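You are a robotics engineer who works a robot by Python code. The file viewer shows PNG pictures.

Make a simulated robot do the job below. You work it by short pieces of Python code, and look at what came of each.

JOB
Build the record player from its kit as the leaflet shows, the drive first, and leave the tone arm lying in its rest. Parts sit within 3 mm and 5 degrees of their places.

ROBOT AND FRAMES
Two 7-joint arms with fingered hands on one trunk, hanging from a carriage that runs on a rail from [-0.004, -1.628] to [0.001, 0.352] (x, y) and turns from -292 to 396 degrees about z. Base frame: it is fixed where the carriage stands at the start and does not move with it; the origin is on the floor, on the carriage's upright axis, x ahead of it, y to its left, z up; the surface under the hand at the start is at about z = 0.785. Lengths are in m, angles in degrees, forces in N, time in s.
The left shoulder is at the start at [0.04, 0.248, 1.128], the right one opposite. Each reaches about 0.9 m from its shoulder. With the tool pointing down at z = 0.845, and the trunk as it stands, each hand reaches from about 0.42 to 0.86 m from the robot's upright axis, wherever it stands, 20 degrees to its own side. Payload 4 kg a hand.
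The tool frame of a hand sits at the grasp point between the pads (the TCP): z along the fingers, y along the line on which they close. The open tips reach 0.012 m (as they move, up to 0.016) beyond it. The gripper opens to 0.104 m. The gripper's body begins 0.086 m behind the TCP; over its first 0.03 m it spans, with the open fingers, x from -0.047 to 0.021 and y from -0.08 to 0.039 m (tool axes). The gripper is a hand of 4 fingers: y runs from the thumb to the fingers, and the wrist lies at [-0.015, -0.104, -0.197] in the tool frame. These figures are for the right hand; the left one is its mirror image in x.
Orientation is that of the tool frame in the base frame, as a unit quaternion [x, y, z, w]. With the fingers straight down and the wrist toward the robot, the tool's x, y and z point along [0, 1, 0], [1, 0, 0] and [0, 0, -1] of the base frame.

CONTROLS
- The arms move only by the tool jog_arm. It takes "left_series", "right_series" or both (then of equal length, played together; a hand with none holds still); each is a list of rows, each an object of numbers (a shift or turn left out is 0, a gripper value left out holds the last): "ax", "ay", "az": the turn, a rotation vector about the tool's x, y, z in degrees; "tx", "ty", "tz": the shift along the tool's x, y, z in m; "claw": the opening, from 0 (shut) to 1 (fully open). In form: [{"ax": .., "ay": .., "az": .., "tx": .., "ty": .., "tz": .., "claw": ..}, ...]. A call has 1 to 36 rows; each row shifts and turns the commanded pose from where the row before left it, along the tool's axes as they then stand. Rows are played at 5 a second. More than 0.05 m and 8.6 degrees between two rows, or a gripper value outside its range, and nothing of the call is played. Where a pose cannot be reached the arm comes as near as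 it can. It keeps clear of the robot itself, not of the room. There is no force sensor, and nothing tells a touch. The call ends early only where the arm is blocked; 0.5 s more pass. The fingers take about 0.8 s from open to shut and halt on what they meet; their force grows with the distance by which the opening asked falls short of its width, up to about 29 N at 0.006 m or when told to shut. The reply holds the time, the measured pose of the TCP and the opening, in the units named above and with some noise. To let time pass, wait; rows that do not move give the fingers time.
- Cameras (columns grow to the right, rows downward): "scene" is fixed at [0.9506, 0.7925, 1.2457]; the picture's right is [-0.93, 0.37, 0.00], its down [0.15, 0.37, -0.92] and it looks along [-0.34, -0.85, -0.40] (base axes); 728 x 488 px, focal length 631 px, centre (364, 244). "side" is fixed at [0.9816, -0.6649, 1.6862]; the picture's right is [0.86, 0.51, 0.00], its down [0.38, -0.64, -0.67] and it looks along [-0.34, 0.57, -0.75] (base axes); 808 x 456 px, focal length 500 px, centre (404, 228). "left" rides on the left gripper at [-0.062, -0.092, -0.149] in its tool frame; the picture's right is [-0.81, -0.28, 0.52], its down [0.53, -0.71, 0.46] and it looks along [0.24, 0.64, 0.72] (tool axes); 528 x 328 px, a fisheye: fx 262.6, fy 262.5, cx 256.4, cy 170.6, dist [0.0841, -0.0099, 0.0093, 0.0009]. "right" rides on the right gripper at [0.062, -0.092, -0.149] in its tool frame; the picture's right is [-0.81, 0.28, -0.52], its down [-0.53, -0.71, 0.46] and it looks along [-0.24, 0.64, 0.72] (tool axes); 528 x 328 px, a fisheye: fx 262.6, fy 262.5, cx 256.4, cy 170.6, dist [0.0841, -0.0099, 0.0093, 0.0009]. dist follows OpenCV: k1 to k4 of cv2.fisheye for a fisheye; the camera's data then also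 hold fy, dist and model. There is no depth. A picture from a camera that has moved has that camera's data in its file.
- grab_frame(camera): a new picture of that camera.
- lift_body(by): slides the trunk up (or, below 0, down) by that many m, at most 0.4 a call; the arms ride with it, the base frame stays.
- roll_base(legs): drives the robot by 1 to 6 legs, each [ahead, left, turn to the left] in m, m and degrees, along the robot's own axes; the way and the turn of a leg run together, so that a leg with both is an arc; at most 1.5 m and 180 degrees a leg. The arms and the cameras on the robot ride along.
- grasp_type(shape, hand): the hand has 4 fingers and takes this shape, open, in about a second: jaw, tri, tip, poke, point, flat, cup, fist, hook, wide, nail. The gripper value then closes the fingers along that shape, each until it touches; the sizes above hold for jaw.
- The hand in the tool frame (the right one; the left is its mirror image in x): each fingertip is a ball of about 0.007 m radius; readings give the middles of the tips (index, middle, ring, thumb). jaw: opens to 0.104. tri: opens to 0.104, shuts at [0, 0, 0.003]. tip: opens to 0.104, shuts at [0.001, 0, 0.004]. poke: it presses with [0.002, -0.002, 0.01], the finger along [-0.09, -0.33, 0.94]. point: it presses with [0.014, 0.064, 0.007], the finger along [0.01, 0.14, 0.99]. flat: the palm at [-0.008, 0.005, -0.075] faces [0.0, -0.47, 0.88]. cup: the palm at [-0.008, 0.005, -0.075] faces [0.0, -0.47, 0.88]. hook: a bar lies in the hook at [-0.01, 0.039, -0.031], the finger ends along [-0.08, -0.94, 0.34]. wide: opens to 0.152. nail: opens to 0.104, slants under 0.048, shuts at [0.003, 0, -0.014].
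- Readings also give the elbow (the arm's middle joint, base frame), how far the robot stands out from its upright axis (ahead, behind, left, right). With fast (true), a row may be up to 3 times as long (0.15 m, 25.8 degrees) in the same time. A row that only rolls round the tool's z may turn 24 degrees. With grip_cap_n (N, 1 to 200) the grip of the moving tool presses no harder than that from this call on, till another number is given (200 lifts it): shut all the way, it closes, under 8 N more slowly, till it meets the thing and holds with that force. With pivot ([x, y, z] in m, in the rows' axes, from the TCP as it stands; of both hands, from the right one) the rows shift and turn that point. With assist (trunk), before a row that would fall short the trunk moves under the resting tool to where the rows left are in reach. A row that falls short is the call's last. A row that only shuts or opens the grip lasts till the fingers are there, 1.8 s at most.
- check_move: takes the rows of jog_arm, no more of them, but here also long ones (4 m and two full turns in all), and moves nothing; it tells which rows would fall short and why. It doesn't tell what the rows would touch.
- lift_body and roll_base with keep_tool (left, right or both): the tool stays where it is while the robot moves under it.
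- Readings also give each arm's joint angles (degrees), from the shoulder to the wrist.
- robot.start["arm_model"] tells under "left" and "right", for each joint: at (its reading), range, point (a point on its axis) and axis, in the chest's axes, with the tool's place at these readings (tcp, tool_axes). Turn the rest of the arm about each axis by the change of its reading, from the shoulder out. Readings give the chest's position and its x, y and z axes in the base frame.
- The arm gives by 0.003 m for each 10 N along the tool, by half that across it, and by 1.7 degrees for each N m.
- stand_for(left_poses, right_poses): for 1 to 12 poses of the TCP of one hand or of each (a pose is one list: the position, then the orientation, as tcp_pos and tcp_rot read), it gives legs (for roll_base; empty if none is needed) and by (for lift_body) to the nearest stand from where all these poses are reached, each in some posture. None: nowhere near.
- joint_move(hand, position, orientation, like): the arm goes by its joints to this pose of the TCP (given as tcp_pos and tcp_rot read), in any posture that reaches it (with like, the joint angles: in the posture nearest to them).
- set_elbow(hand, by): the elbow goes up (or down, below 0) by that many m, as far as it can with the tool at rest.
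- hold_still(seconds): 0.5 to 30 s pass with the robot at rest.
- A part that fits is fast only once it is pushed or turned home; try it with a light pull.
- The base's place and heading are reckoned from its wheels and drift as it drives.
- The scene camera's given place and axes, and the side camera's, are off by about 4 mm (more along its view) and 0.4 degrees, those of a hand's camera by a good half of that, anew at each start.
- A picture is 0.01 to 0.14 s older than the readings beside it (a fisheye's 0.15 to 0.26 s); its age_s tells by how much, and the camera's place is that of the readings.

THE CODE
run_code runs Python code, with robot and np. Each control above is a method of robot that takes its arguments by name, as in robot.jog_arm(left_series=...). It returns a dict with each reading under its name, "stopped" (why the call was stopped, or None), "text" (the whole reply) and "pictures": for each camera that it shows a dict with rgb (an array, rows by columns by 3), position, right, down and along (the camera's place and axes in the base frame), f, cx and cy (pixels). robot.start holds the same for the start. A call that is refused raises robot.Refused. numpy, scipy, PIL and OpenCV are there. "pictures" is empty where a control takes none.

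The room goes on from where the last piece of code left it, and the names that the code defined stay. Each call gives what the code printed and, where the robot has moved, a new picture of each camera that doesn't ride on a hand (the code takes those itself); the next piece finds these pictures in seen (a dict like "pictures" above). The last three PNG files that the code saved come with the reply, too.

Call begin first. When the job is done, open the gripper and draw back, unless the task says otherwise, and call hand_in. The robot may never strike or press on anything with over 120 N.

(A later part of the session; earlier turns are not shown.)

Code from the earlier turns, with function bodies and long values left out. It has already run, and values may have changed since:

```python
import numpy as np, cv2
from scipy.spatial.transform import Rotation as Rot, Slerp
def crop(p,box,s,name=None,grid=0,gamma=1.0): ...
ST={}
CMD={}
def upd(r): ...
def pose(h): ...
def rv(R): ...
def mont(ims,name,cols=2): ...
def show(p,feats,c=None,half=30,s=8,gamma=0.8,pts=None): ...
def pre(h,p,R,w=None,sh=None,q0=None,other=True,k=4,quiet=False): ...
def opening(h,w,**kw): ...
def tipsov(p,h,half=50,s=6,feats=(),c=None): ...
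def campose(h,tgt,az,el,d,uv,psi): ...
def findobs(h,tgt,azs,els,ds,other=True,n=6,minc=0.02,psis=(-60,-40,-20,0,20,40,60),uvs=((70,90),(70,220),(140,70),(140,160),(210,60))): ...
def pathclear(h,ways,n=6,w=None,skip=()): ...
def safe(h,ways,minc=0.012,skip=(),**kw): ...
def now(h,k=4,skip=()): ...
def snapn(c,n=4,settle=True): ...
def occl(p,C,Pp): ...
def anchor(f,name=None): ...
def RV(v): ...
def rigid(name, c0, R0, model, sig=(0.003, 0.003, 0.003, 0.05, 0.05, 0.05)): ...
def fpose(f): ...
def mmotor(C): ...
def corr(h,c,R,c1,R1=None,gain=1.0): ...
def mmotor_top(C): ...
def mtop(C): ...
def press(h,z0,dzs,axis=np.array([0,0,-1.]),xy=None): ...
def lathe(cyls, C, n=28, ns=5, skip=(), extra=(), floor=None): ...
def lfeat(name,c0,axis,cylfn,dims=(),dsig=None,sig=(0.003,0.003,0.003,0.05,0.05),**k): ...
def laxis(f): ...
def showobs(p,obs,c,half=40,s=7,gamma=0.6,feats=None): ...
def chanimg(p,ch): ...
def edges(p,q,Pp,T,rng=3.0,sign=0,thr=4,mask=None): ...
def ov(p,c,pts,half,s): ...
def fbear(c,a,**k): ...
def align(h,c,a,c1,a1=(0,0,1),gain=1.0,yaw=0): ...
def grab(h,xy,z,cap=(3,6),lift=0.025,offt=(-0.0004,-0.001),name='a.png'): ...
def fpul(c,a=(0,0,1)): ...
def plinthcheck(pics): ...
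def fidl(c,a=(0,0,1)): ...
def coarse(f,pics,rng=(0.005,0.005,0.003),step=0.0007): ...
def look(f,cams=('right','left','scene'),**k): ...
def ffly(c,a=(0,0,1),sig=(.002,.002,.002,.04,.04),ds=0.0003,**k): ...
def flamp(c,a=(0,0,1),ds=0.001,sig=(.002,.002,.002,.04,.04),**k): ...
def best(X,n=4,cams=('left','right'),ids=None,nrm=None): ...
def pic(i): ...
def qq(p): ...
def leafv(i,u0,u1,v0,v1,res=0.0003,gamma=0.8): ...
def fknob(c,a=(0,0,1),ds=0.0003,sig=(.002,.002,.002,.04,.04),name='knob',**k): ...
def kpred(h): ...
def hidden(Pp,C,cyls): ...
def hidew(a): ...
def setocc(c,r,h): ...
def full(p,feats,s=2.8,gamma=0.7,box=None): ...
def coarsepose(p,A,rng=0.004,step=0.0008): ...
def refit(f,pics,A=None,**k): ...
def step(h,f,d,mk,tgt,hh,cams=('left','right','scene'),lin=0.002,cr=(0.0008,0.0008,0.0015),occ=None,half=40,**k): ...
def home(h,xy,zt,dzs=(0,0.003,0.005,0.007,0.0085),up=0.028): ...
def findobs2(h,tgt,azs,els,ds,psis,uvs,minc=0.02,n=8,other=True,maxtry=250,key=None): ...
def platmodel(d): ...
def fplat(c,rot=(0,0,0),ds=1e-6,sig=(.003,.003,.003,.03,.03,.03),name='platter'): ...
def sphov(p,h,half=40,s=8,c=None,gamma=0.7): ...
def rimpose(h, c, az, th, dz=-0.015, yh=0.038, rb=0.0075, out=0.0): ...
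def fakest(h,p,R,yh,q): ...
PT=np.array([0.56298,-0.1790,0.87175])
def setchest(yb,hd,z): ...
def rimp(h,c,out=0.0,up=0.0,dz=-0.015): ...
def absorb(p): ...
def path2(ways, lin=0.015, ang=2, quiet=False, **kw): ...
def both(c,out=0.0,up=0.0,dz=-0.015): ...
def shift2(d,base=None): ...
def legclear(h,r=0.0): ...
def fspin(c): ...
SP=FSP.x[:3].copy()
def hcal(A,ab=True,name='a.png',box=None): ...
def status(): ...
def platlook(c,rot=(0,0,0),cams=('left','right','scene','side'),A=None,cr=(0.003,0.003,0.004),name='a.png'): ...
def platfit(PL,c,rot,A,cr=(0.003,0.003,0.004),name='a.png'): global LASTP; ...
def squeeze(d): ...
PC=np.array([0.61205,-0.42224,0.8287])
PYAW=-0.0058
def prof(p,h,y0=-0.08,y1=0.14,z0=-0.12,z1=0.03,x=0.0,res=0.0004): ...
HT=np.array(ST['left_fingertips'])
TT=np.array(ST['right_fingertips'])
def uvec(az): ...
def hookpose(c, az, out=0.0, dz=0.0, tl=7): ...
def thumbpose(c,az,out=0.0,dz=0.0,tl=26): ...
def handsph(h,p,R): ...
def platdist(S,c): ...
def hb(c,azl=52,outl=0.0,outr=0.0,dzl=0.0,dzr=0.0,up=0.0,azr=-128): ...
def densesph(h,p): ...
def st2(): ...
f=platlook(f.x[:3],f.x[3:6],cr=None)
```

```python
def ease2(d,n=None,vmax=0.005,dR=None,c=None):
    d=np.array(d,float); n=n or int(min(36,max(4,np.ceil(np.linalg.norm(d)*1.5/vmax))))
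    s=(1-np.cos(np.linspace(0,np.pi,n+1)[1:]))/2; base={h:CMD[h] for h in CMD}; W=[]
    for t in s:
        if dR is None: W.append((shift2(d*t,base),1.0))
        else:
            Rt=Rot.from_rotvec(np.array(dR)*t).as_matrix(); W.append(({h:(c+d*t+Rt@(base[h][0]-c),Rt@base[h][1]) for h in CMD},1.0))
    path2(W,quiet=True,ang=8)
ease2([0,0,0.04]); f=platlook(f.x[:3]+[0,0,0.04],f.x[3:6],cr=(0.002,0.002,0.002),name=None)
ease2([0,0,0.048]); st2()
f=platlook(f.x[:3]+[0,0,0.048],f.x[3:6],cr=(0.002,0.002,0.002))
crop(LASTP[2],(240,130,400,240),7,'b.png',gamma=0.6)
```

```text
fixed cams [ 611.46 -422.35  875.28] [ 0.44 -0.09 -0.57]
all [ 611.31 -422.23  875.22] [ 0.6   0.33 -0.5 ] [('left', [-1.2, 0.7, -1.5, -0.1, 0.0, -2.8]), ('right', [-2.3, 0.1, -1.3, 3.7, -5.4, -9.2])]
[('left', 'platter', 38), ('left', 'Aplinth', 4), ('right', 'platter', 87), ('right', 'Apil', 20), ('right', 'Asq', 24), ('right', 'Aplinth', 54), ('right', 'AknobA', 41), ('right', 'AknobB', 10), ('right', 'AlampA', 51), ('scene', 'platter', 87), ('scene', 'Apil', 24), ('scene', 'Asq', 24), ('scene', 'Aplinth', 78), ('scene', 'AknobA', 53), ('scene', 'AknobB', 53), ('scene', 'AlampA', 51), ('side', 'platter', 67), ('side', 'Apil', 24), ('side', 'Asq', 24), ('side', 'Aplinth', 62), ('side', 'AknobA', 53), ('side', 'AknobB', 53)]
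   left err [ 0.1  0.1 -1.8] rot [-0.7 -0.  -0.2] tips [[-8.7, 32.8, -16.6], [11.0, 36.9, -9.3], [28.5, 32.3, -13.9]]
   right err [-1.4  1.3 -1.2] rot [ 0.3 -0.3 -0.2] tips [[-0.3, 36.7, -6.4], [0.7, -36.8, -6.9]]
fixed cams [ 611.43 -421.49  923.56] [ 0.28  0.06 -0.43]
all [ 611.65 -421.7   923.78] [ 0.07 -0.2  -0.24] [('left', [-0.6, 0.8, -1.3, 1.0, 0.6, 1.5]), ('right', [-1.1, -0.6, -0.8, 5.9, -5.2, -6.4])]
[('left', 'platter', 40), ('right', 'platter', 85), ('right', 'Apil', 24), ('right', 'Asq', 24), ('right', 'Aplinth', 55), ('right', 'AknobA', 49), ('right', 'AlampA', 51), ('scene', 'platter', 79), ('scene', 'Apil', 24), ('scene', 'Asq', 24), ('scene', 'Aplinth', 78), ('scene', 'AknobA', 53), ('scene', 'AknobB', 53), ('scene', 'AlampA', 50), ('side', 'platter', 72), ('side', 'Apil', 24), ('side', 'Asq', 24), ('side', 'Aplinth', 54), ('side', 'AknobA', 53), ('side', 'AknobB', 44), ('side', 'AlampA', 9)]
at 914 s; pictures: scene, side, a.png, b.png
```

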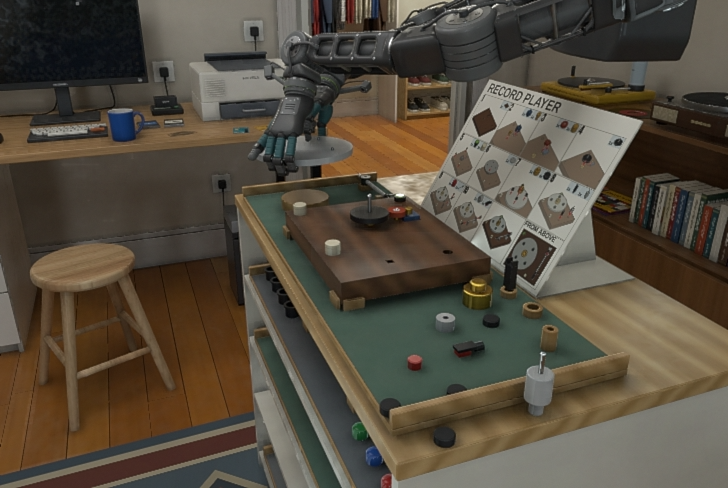

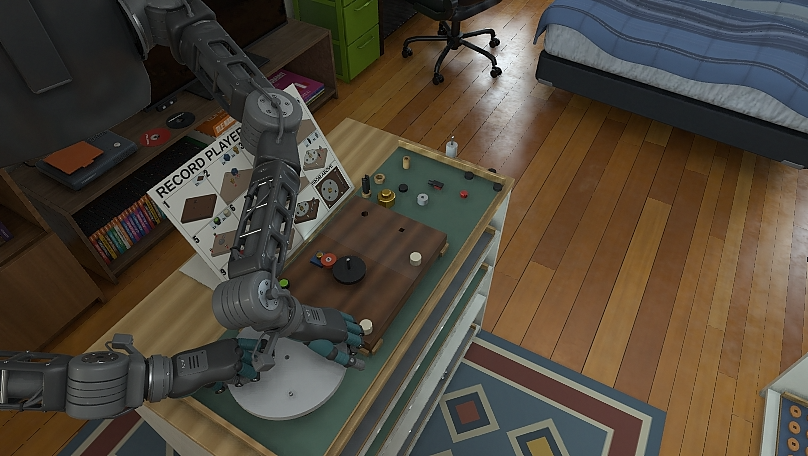

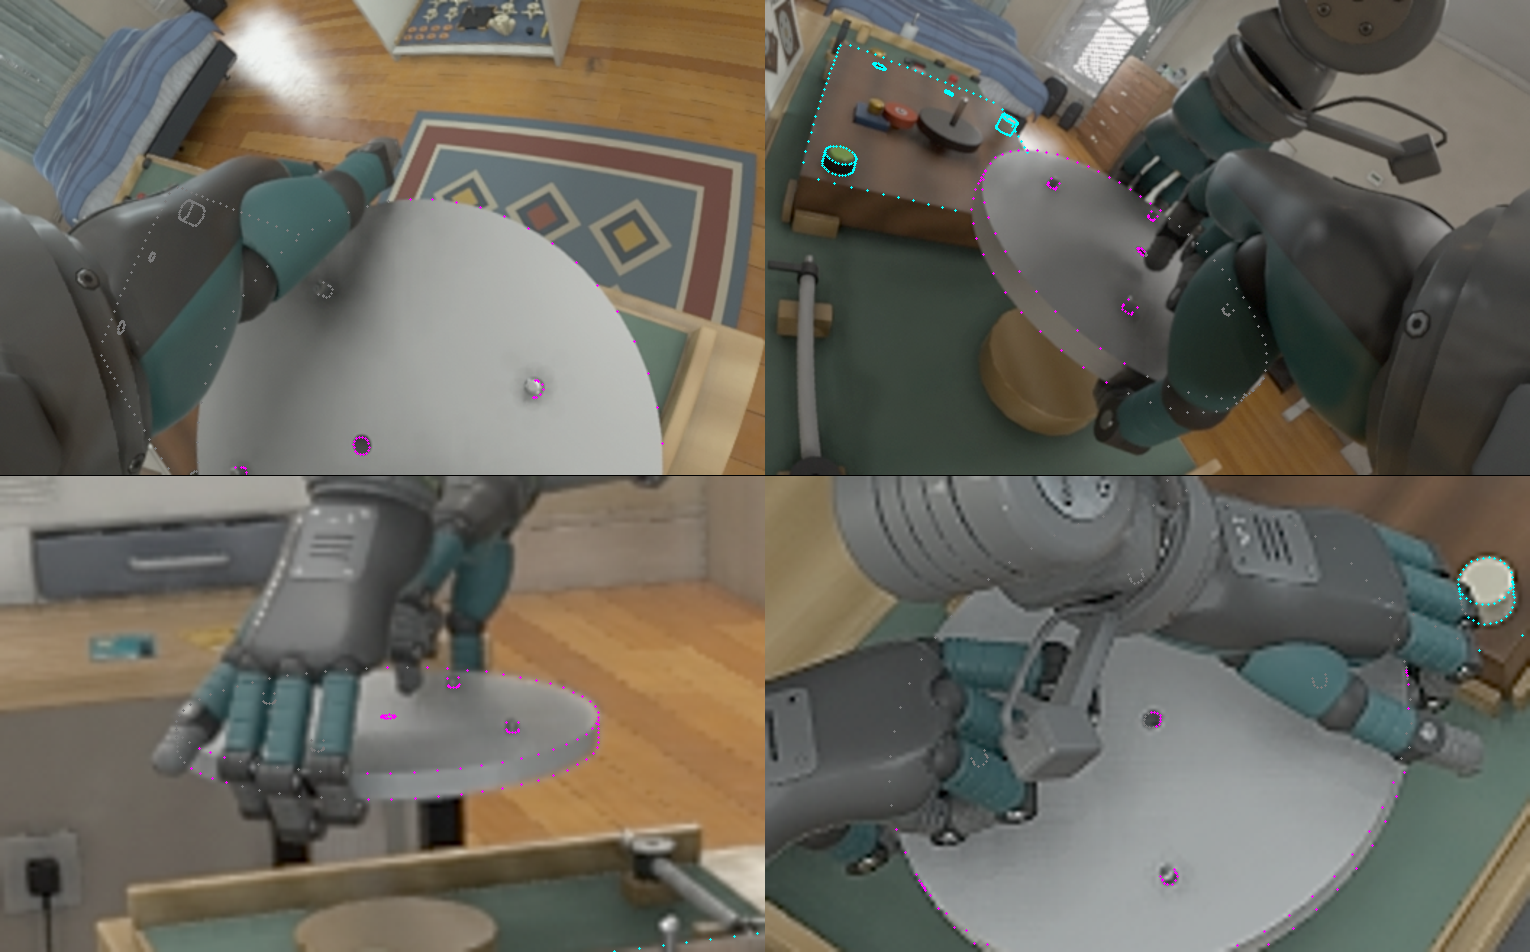

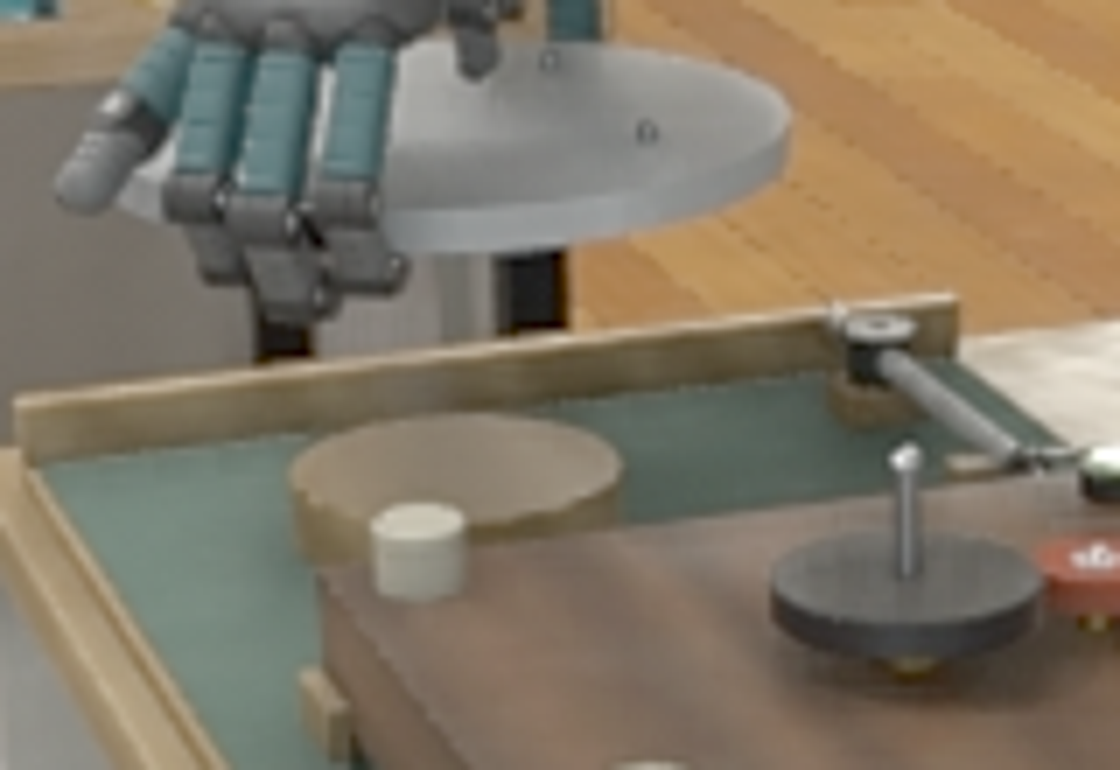

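```python
def engage(f):
    c=f.x[:3]; o=[]
    for p in LASTP[:2]:
        h=p['cam']; cp,R=p['cmd'][h]; d=p['dpose']; cp=cp+d[:3]; R=RV(d[3:])@R
        T=np.array([HT[0],HT[2]]) if h=='left' else TT[3:4]
        for t in T:
            X=cp+R@t-c; o.append((round(np.hypot(X[0],X[1])*1000,1),round((X@np.cross([0,0,1],uvec(52)))*1000,1),round(X[2]*1000,1)))
    print('engage r,v,z',[tuple(map(float,x)) for x in o]); return o
e0=engage(f)
D=np.r_[SP[:2]-f.x[:2],0]
for i in range(3):
    ease2(D/3,n=30); f=platlook(f.x[:3]+D/3,f.x[3:6],cr=(0.003,0.003,0.002),name='a.png' if i==2 else None); e=engage(f)
    if max(abs(a[0]-b[0]) for a,b in zip(e,e0))>2.5 or np.abs(f.x[3:5]).max()>0.04: print('drift'); break
st2()
```

```text
engage r,v,z [(92.4, -17.5, -16.8), (90.3, 18.2, -16.8), (93.7, 0.1, -19.2)]
fixed cams [ 595.74 -340.65  922.62] [ 0.24 -0.36 -0.13]
all [ 595.74 -340.62  922.58] [ 0.42 -0.29 -0.27] [('left', [-0.2, 0.8, -2.3, -1.1, 0.5, 0.5]), ('right', [-0.8, 0.2, -1.7, 6.4, -7.2, -6.4])]
[('left', 'platter', 39), ('right', 'platter', 84), ('right', 'Apil', 24), ('right', 'Asq', 24), ('right', 'Aplinth', 44), ('right', 'AlampA', 46), ('scene', 'platter', 88), ('scene', 'Apil', 24), ('scene', 'Asq', 24), ('scene', 'Aplinth', 75), ('scene', 'AknobA', 53), ('scene', 'AknobB', 52), ('scene', 'AlampA', 49), ('side', 'platter', 68), ('side', 'Apil', 24), ('side', 'Asq', 24), ('side', 'Aplinth', 46), ('side', 'AknobA', 53), ('side', 'AknobB', 14)]
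engage r,v,z [(92.4, -17.7, -16.7), (90.3, 18.1, -16.7), (93.2, 0.5, -18.9)]
fixed cams [ 580.4  -260.3   923.19] [ 0.43  0.08 -0.16]
all [ 580.43 -260.36  923.19] [0.39 0.14 0.17] [('left', [0.1, -0.2, -1.7, 1.5, -1.0, -4.5]), ('right', [-0.0, -0.6, -1.1, 5.2, -2.8, -4.1])]
[('left', 'platter', 36), ('right', 'platter', 81), ('right', 'Apil', 24), ('right', 'Aplinth', 42), ('right', 'AlampA', 42), ('scene', 'platter', 95), ('scene', 'Apil', 24), ('scene', 'Asq', 24), ('scene', 'Aplinth', 74), ('scene', 'AknobA', 53), ('scene', 'AknobB', 51), ('scene', 'AlampA', 49), ('side', 'platter', 66), ('side', 'Apil', 24), ('side', 'Asq', 24), ('side', 'Aplinth', 45), ('side', 'AknobA', 53), ('side', 'AknobB', 47)]
engage r,v,z [(91.7, -17.6, -16.7), (89.8, 18.2, -16.7), (93.4, 0.4, -18.8)]
fixed cams [ 564.87 -178.68  923.29] [ 0.59  0.23 -0.02]
all [ 564.7  -178.67  923.16] [ 0.56  0.35 -0.06] [('left', [0.2, -0.2, -1.5, -6.1, -2.7, -5.9]), ('right', [0.1, 0.5, -1.1, 4.5, -3.2, -5.3])]
[('left', 'platter', 42), ('left', 'Aplinth', 12), ('left', 'AknobB', 51), ('right', 'platter', 79), ('right', 'Apil', 24), ('right', 'Aplinth', 26), ('right', 'AknobB', 25), ('scene', 'platter', 88), ('scene', 'Apil', 24), ('scene', 'Asq', 24), ('scene', 'Aplinth', 64), ('scene', 'AknobA', 53), ('scene', 'AknobB', 52), ('scene', 'AlampA', 5), ('side', 'platter', 76), ('side', 'Aplinth', 54), ('side', 'AknobA', 46), ('side', 'AknobB', 53), ('side', 'AlampA', 30)]
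engage r,v,z [(90.9, -17.6, -16.5), (89.0, 18.1, -16.7), (93.4, 1.0, -18.8)]
   left err [ 1.4  0.2 -3.4] rot [-0.7 -0.  -0.2] tips [[-8.1, 32.4, -15.7], [11.0, 36.9, -9.3], [27.3, 31.3, -14.7]]
   right err [ 0.1  0.1 -1.4] rot [ 0.3 -0.3 -0.2] tips [[-0.3, 36.7, -6.4], [1.1, -37.7, -6.9]]
at 936 s; pictures: scene, side, a.png
```

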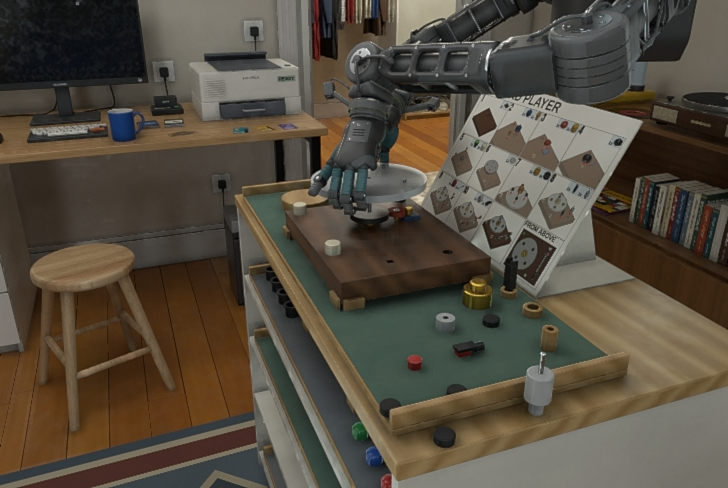

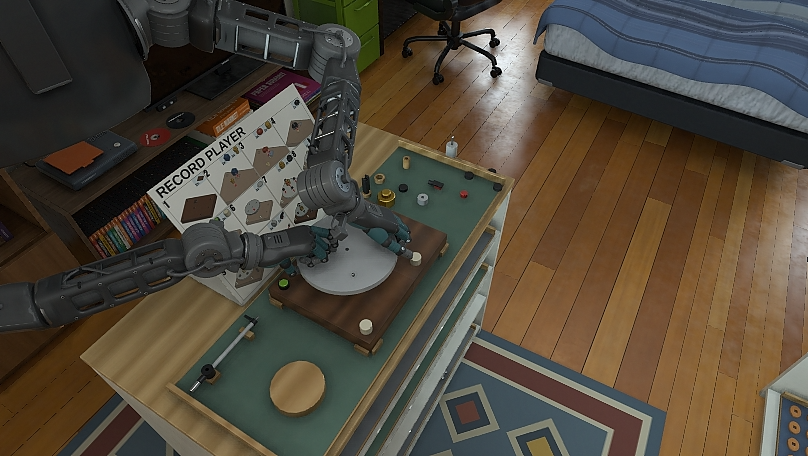

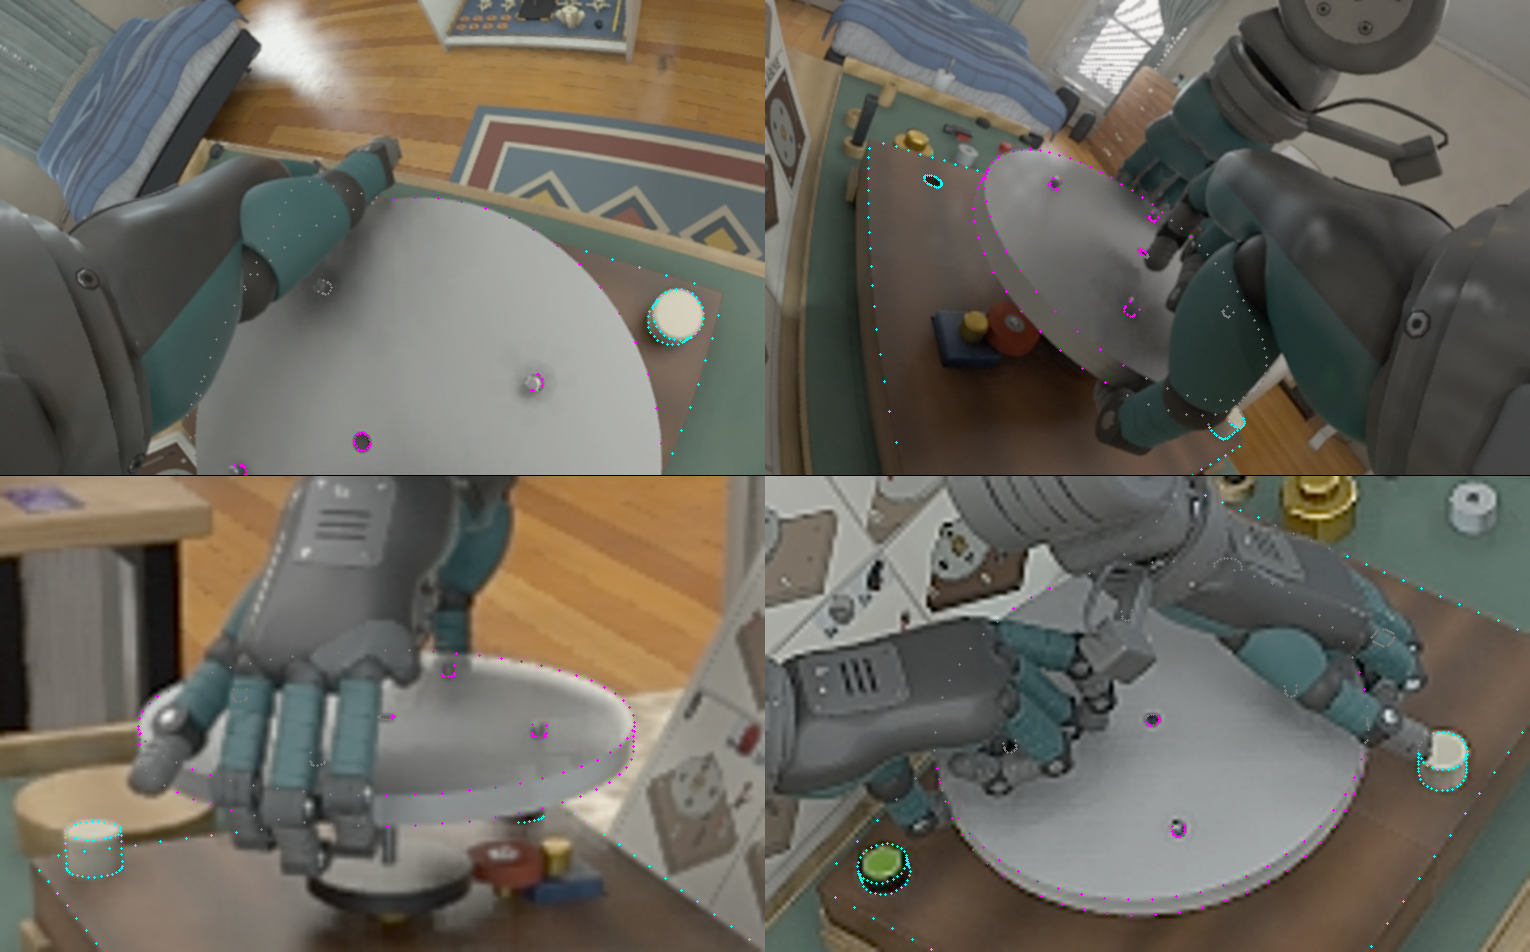

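```python
def hole_off(f):
    b=f.x[:3]+RV(f.x[3:6])@np.array([0,0,-0.012]); print('hole bottom - spindle tip',np.round((b-SP)*1000,2)); return b-SP
d=np.array([SP[0]-f.x[0],SP[1]-f.x[1],-0.0185]); dR=-np.r_[f.x[3:5],0]*0.9
ease2(d,n=16,dR=dR,c=f.x[:3].copy())
f=platlook(f.x[:3]+d,f.x[3:6]+dR,cr=(0.002,0.002,0.002)); engage(f); o=hole_off(f)
mont([show(p,[],c=f.x[:3],half=14,s=16,pts=np.array([SP])) for p in (LASTP[0],LASTP[3])],'b.png',2)
```

```text
fixed cams [ 562.93 -178.74  903.59] [-0.24 -0.67 -0.03]
all [ 562.6  -178.46  903.4 ] [-0.02 -0.41 -0.  ] [('left', [-0.2, 0.4, -2.2, -7.2, -4.5, -5.7]), ('right', [0.2, 0.7, -2.1, 7.1, -5.0, -6.2])]
[('left', 'platter', 42), ('left', 'Aplinth', 14), ('left', 'AknobB', 51), ('right', 'platter', 81), ('right', 'Apil', 24), ('right', 'Aplinth', 30), ('right', 'AknobB', 19), ('right', 'AlampA', 6), ('scene', 'platter', 83), ('scene', 'Apil', 24), ('scene', 'Asq', 24), ('scene', 'Aplinth', 59), ('scene', 'AknobA', 53), ('scene', 'AknobB', 52), ('side', 'platter', 72), ('side', 'Asq', 11), ('side', 'Aplinth', 58), ('side', 'AknobA', 42), ('side', 'AknobB', 53), ('side', 'AlampA', 31)]
engage r,v,z [(91.0, -17.6, -16.1), (89.1, 18.1, -16.7), (93.3, 0.4, -18.3)]
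hole bottom - spindle tip [-0.28  0.37  1.76]
at 940 s; pictures: scene, side, a.png, b.png
```

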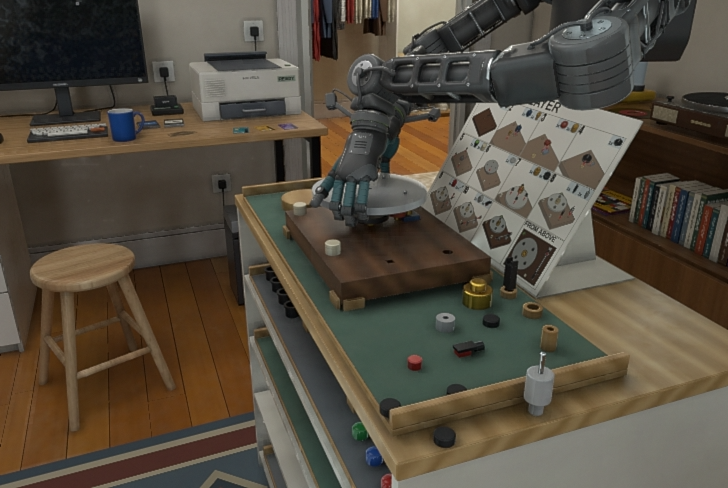

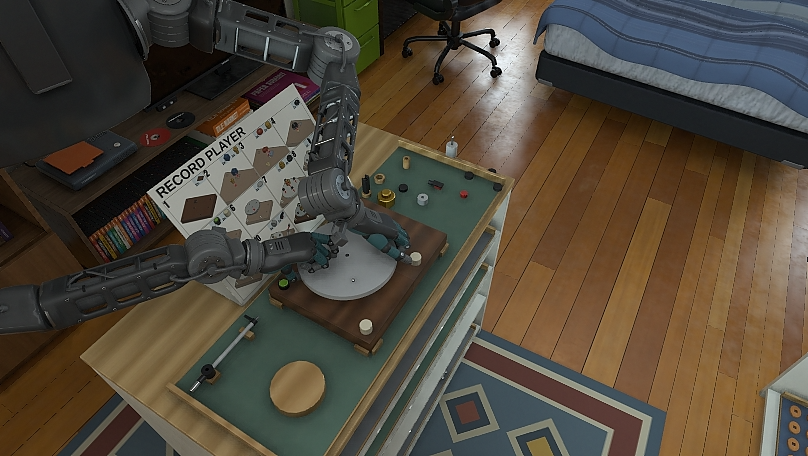

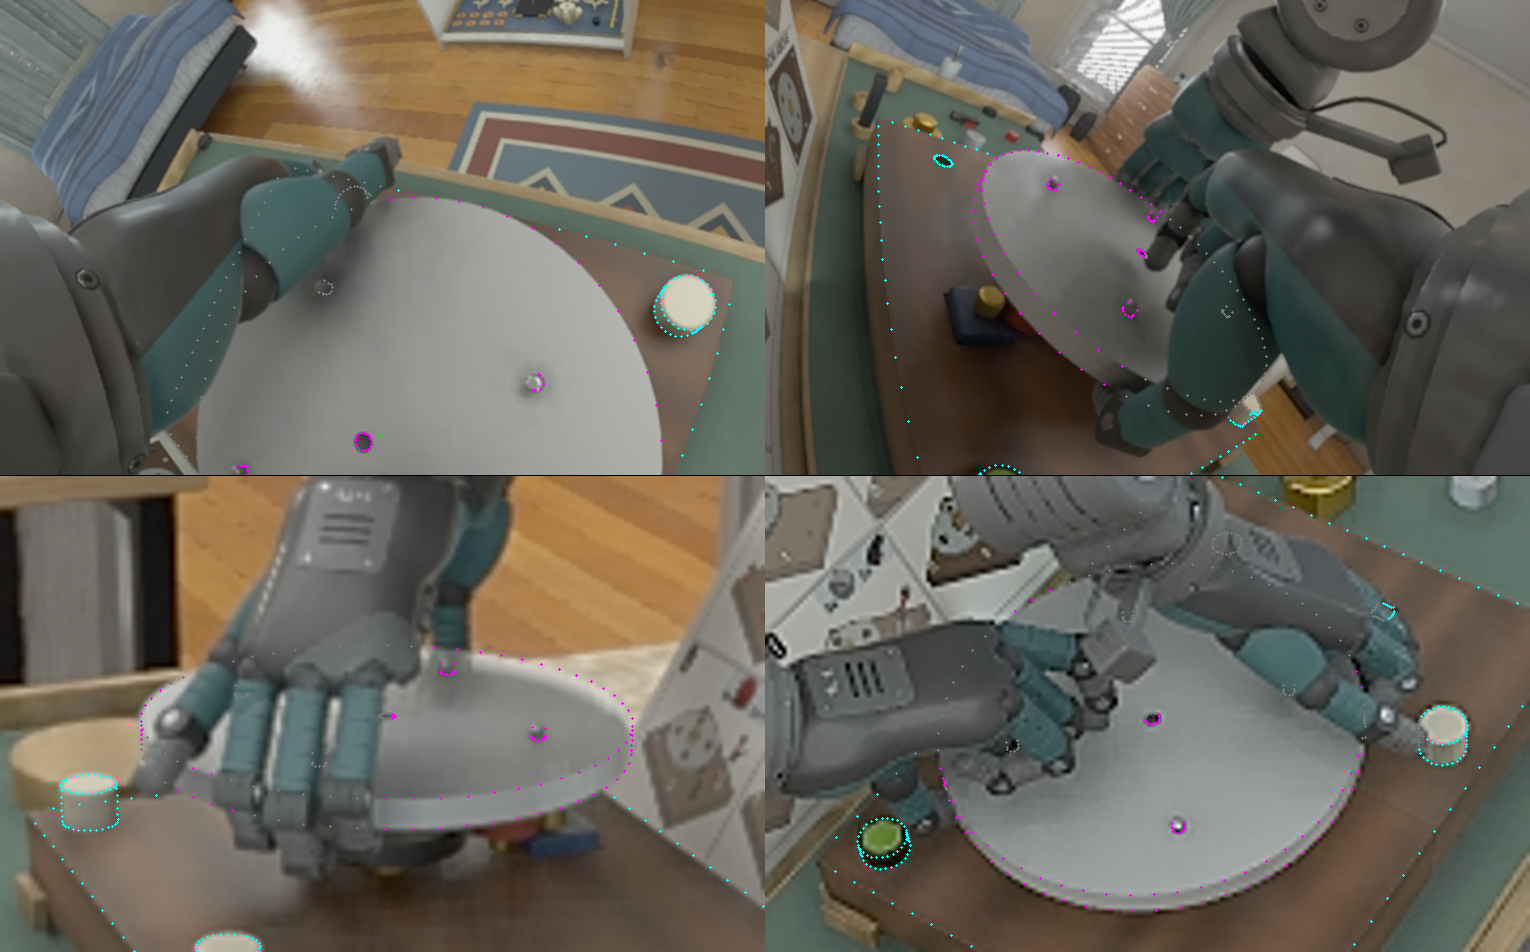

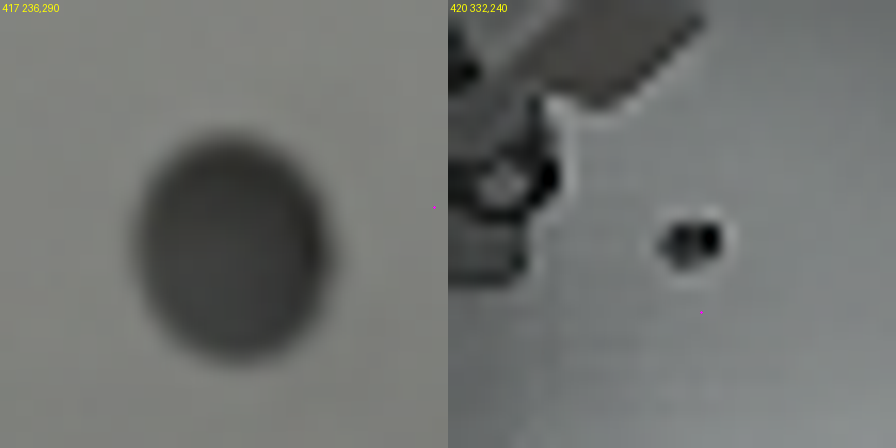

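```python
path2([(shift2([0.00015,-0.00025,0]),0.001)],quiet=True)
path2([(shift2([0,0,-0.0055]),0.0006)],quiet=True); st2()
f=platlook(f.x[:3]+[0,0,-0.004],f.x[3:6],cr=(0.001,0.001,0.003)); engage(f); o=hole_off(f)
```

```text
left err [ 1.8  0.3 -3.8] rot [-0.7  0.2 -0.3] tips [[-8.1, 32.5, -16.4], [11.0, 36.9, -9.3], [27.7, 31.1, -15.1]]
   right err [ 0.3  1.  -0.7] rot [ 0.5 -0.5 -0.3] tips [[-0.3, 36.7, -6.4], [0.8, -37.2, -6.7]]
fixed cams [ 563.5  -178.63  898.21] [ 0.52  0.22 -0.57]
all [ 563.22 -178.57  898.16] [ 0.53  0.47 -0.12] [('left', [0.4, 0.4, -2.0, -9.4, -2.5, -4.1]), ('right', [0.1, 1.2, -2.2, 8.1, -7.2, -5.8])]
[('left', 'platter', 41), ('left', 'Aplinth', 16), ('left', 'AknobB', 51), ('right', 'platter', 84), ('right', 'Apil', 24), ('right', 'Aplinth', 30), ('right', 'AknobB', 14), ('right', 'AlampA', 10), ('scene', 'platter', 86), ('scene', 'Apil', 24), ('scene', 'Asq', 24), ('scene', 'Aplinth', 57), ('scene', 'AknobA', 53), ('scene', 'AknobB', 52), ('side', 'platter', 76), ('side', 'Asq', 12), ('side', 'Aplinth', 58), ('side', 'AknobA', 42), ('side', 'AknobB', 53), ('side', 'AlampA', 32)]
engage r,v,z [(91.0, -17.7, -16.3), (89.0, 18.0, -16.9), (93.3, 1.0, -18.7)]
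hole bottom - spindle tip [ 0.16  0.38 -3.48]
at 944 s; pictures: scene, side, a.png
```

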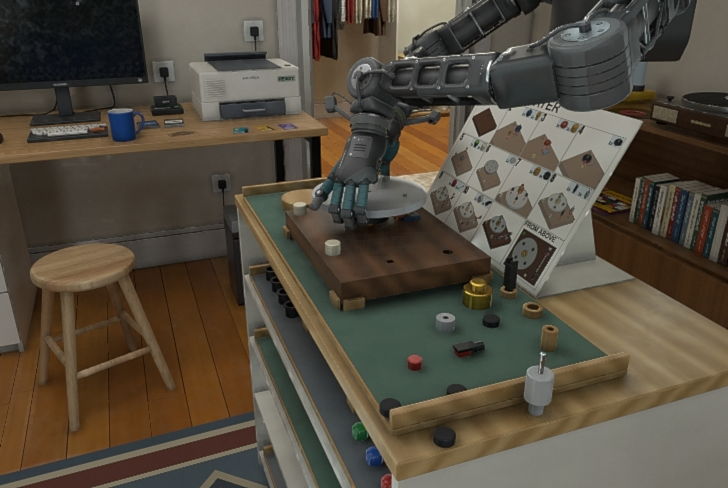

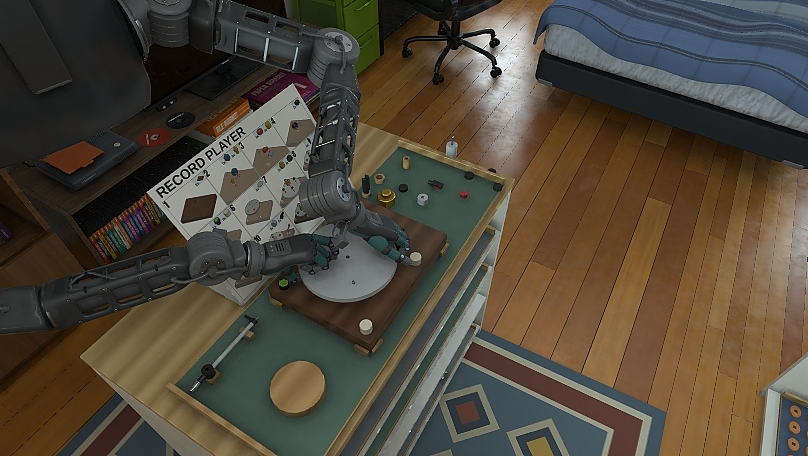

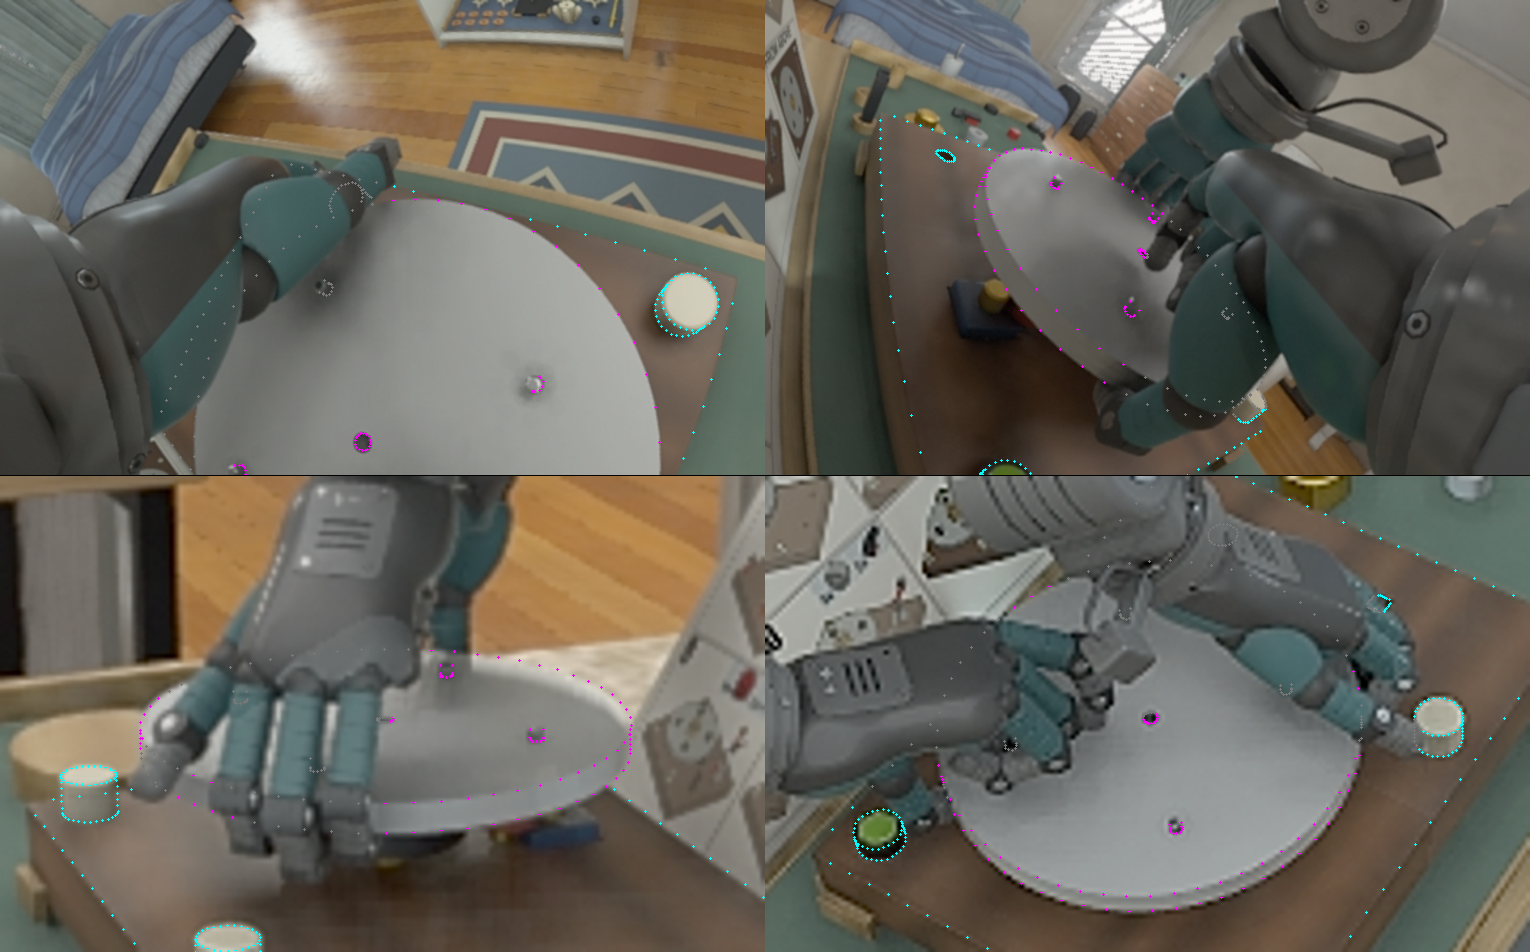

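```python
for i,dz in enumerate((0.006,0.007,0.007)):
    z0=f.x[2]
    path2([(shift2([0,0,-dz]),0.0008)],quiet=True)
    f=platlook(f.x[:3]+[0,0,-dz+0.001],f.x[3:6],cr=(0.001,0.001,0.003)); engage(f); o=hole_off(f)
    if z0-f.x[2]<dz-0.0018 or np.abs(f.x[3:5]).max()>0.03: print('lagging'); break
st2()
mont([show(p,[],c=f.x[:3],half=20,s=11,pts=np.array([SP])) for p in (LASTP[0],LASTP[1],LASTP[3])],'b.png',3)
```

```text
fixed cams [ 563.23 -178.82  892.67] [ 0.23 -0.11  0.34]
all [ 563.01 -178.59  892.67] [0.31 0.15 0.53] [('left', [0.0, 0.7, -1.7, -6.5, -1.1, -3.1]), ('right', [0.8, -0.0, -1.7, 8.0, -4.6, -3.2])]
[('left', 'platter', 40), ('left', 'Aplinth', 17), ('left', 'AknobB', 50), ('right', 'platter', 80), ('right', 'Apil', 24), ('right', 'Aplinth', 28), ('right', 'AknobB', 15), ('right', 'AlampA', 11), ('scene', 'platter', 83), ('scene', 'Apil', 24), ('scene', 'Asq', 24), ('scene', 'Aplinth', 57), ('scene', 'AknobA', 53), ('scene', 'AknobB', 52), ('side', 'platter', 73), ('side', 'Asq', 15), ('side', 'Aplinth', 60), ('side', 'AknobA', 46), ('side', 'AknobB', 53), ('side', 'AlampA', 34)]
engage r,v,z [(91.1, -17.4, -16.4), (89.2, 18.3, -16.9), (93.7, -0.4, -18.7)]
hole bottom - spindle tip [ 0.01  0.31 -8.97]
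fixed cams [ 563.51 -178.44  885.37] [ 0.24 -0.28  0.05]
all [ 563.22 -178.33  885.22] [ 0.16 -0.14  0.15] [('left', [0.2, 1.3, -1.9, -9.8, 2.9, -3.3]), ('right', [1.1, 1.3, -2.3, 8.8, -2.1, -4.0])]
[('left', 'platter', 40), ('left', 'Aplinth', 21), ('left', 'AknobB', 51), ('right', 'platter', 78), ('right', 'Apil', 24), ('right', 'Aplinth', 29), ('right', 'AknobB', 6), ('right', 'AlampA', 13), ('scene', 'platter', 82), ('scene', 'Apil', 24), ('scene', 'Asq', 24), ('scene', 'Aplinth', 56), ('scene', 'AknobA', 53), ('scene', 'AknobB', 52), ('side', 'platter', 71), ('side', 'Apil', 4), ('side', 'Asq', 21), ('side', 'Aplinth', 59), ('side', 'AknobA', 49), ('side', 'AknobB', 53), ('side', 'AlampA', 30)]
engage r,v,z [(91.4, -17.2, -16.4), (89.6, 18.5, -16.9), (92.9, 0.2, -18.8)]
hole bottom - spindle tip [  0.28   0.54 -16.42]
fixed cams [ 563.34 -178.24  878.85] [ 0.31 -0.07 -0.2 ]
all [ 563.31 -178.23  878.91] [0.34 0.15 0.3 ] [('left', [0.3, 0.9, -1.6, -9.3, 0.1, -2.3]), ('right', [1.0, 0.9, -1.9, 9.6, -5.0, -1.6])]
[('left', 'platter', 39), ('left', 'Aplinth', 24), ('left', 'AknobB', 50), ('right', 'platter', 82), ('right', 'Apil', 24), ('right', 'Aplinth', 35), ('right', 'AknobB', 4), ('right', 'AlampA', 13), ('scene', 'platter', 82), ('scene', 'Apil', 24), ('scene', 'Asq', 24), ('scene', 'Aplinth', 56), ('scene', 'AknobA', 52), ('scene', 'AknobB', 51), ('side', 'platter', 70), ('side', 'Apil', 14), ('side', 'Asq', 24), ('side', 'Aplinth', 60), ('side', 'AknobA', 53), ('side', 'AknobB', 53), ('side', 'AlampA', 23)]
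engage r,v,z [(91.1, -17.4, -16.7), (89.1, 18.3, -17.2), (93.3, -0.1, -19.1)]
hole bottom - spindle tip [  0.31   0.68 -22.73]
   left err [ 0.1  1.3 -2.7] rot [-0.7  0.1 -0.2] tips [[-8.2, 32.7, -17.0], [11.0, 36.9, -9.3], [28.5, 31.6, -15.8]]
   right err [ 1.6  1.7 -0.3] rot [ 0.5 -0.5 -0.3] tips [[-0.3, 36.7, -6.4], [0.9, -37.7, -7.2]]
at 953 s; pictures: scene, side, a.png, b.png
```

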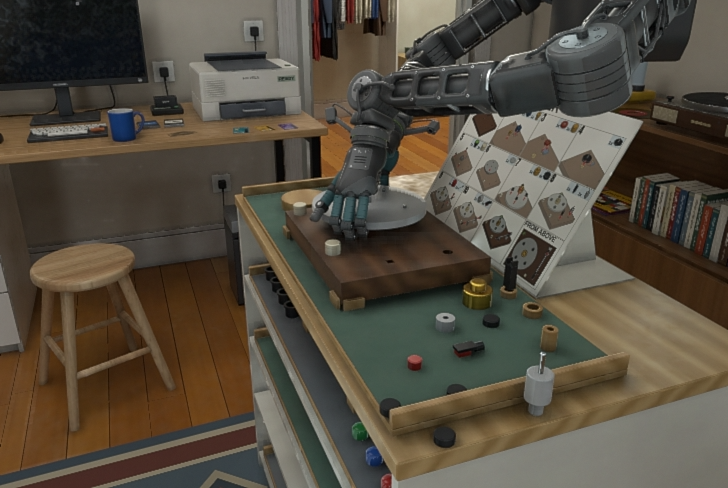

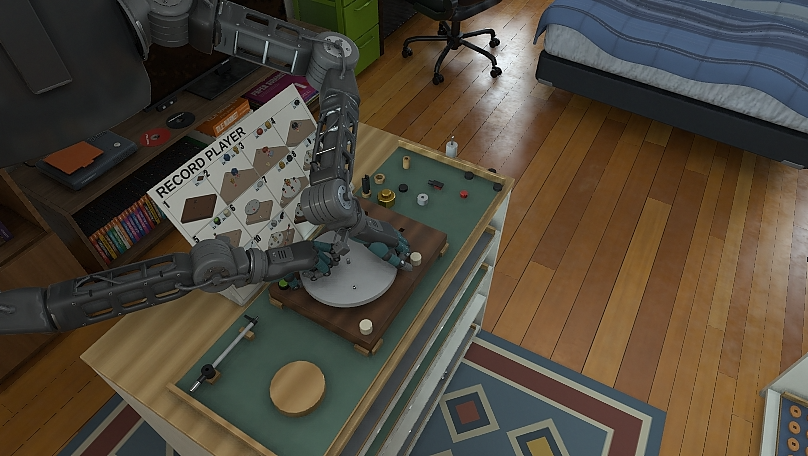

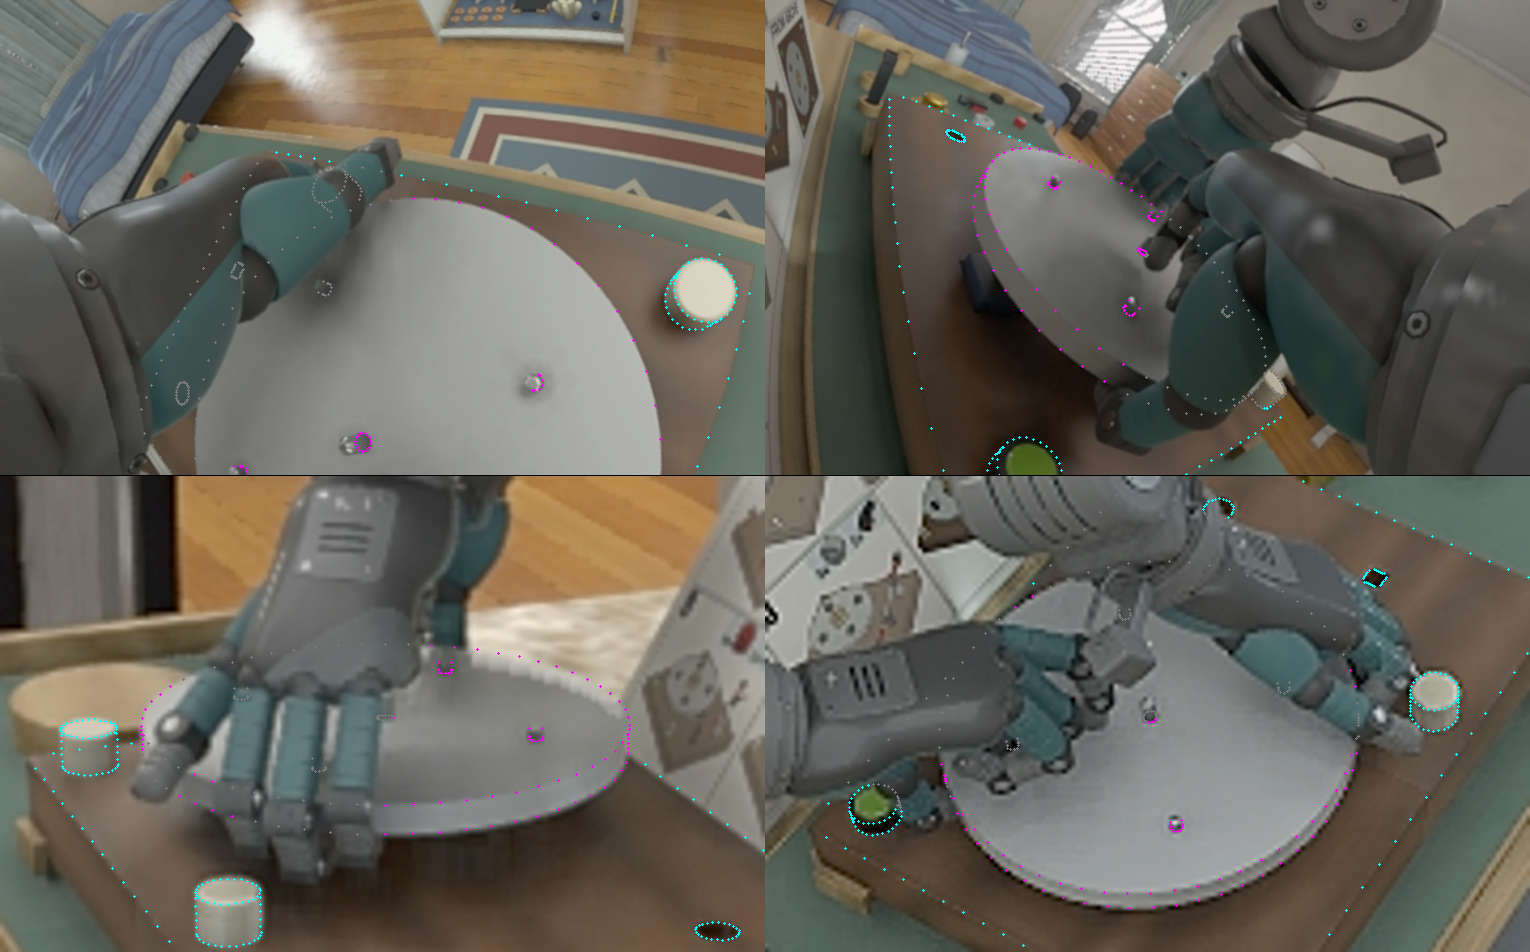

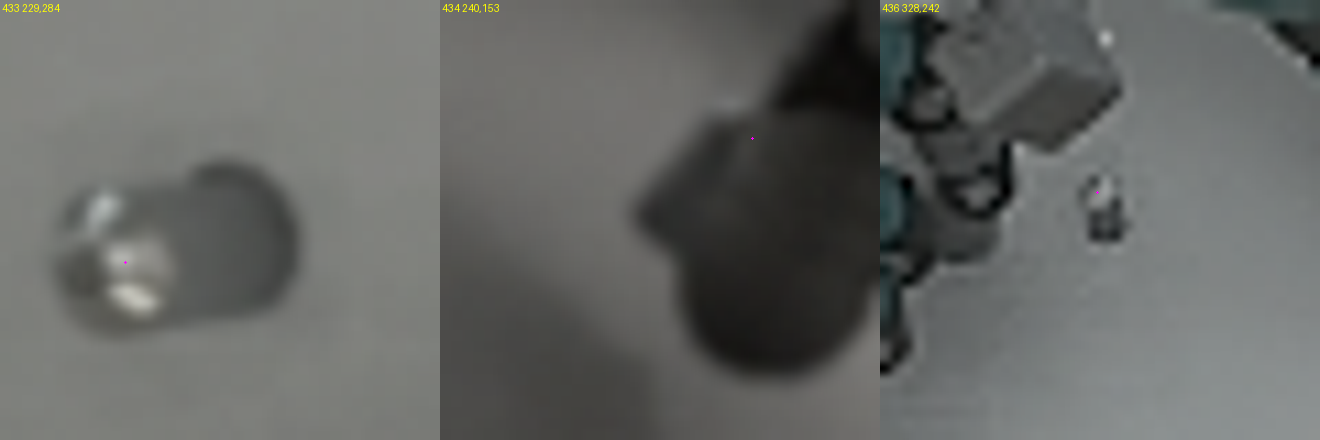

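```python
T_=hb(PT,52,0,0,-0.0002,-0.0015); print({h:np.round((T_[h][0]-CMD[h][0])*1000,1) for h in CMD})
path2([(shift2([-0.0002,-0.0003,-0.0075]),0.0008)],quiet=True); st2()
f=platlook(f.x[:3]+[0,0,-0.007],f.x[3:6],cr=(0.001,0.001,0.002),name=None); engage(f)
dl=T_['left'][0][2]-CMD['left'][0][2]; dr=T_['right'][0][2]-CMD['right'][0][2]; print(dl,dr)
path2([({'left':(CMD['left'][0]+[0,0,dl],CMD['left'][1]),'right':(CMD['right'][0]+[0,0,dr],CMD['right'][1])},0.0007)],quiet=True); st2()
f=platlook(f.x[:3],f.x[3:6],cr=(0.001,0.001,0.002)); engage(f)
```

```text
{'left': array([  1. ,   1. , -11.5]), 'right': array([  1.2,   0.9, -12.2])}
   left err [ 0.9  0.4 -1.7] rot [-0.7 -0.  -0.1] tips [[-8.1, 32.8, -16.5], [11.0, 36.9, -9.3], [28.5, 31.6, -15.8]]
   right err [ 1.4  0.7 -0.5] rot [ 0.4 -0.4 -0.4] tips [[-0.3, 36.7, -6.4], [0.1, -37.5, -7.0]]
fixed cams [ 563.18 -178.61  871.73] [ 0.48 -0.46 -0.34]
all [ 563.17 -178.48  871.8 ] [ 0.56 -0.19  0.05] [('left', [0.5, 0.8, -0.8, -10.9, -0.3, -4.2]), ('right', [1.0, 1.7, -2.4, 7.1, -5.2, -2.7])]
[('left', 'platter', 39), ('left', 'Aplinth', 24), ('left', 'AknobA', 6), ('left', 'AknobB', 51), ('right', 'platter', 86), ('right', 'Apil', 23), ('right', 'Aplinth', 41), ('right', 'AlampA', 17), ('scene', 'platter', 80), ('scene', 'Apil', 24), ('scene', 'Asq', 24), ('scene', 'Aplinth', 56), ('scene', 'AknobA', 52), ('scene', 'AknobB', 52), ('side', 'platter', 64), ('side', 'Apil', 21), ('side', 'Asq', 24), ('side', 'Aplinth', 61), ('side', 'AknobA', 51), ('side', 'AknobB', 53), ('side', 'AlampA', 19)]
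engage r,v,z [(91.1, -17.7, -16.3), (89.1, 18.0, -16.9), (92.8, 0.5, -19.9)]
-0.004046349958034989 -0.004658949270964219
   left err [ 2.9  2.2 -1. ] rot [-0.2 -0.2 -0.2] tips [[-8.1, 32.8, -16.5], [9.3, 36.0, -11.3], [28.5, 31.6, -15.8]]
   right err [ 1.9  1.2 -0. ] rot [ 0.2 -0.3 -0.1] tips [[-0.3, 36.7, -6.4], [0.1, -37.8, -7.3]]
fixed cams [ 563.39 -178.59  871.75] [ 0.38 -0.4  -0.73]
all [ 563.34 -178.57  871.7 ] [ 0.28 -0.07 -0.25] [('left', [2.2, 1.6, 1.1, -5.2, 1.8, -4.6]), ('right', [2.4, 2.1, -1.5, 6.3, -4.9, -1.5])]
[('left', 'platter', 31), ('left', 'Aplinth', 23), ('left', 'AknobA', 9), ('left', 'AknobB', 51), ('right', 'platter', 85), ('right', 'Apil', 24), ('right', 'Aplinth', 40), ('right', 'AlampA', 18), ('scene', 'platter', 80), ('scene', 'Apil', 24), ('scene', 'Asq', 24), ('scene', 'Aplinth', 56), ('scene', 'AknobA', 52), ('scene', 'AknobB', 53), ('side', 'platter', 68), ('side', 'Apil', 22), ('side', 'Asq', 24), ('side', 'Aplinth', 60), ('side', 'AknobA', 51), ('side', 'AknobB', 53), ('side', 'AlampA', 20)]
engage r,v,z [(92.8, -18.4, -18.3), (90.5, 17.3, -18.7), (91.6, -0.3, -23.6)]
at 959 s; pictures: scene, side, a.png
```

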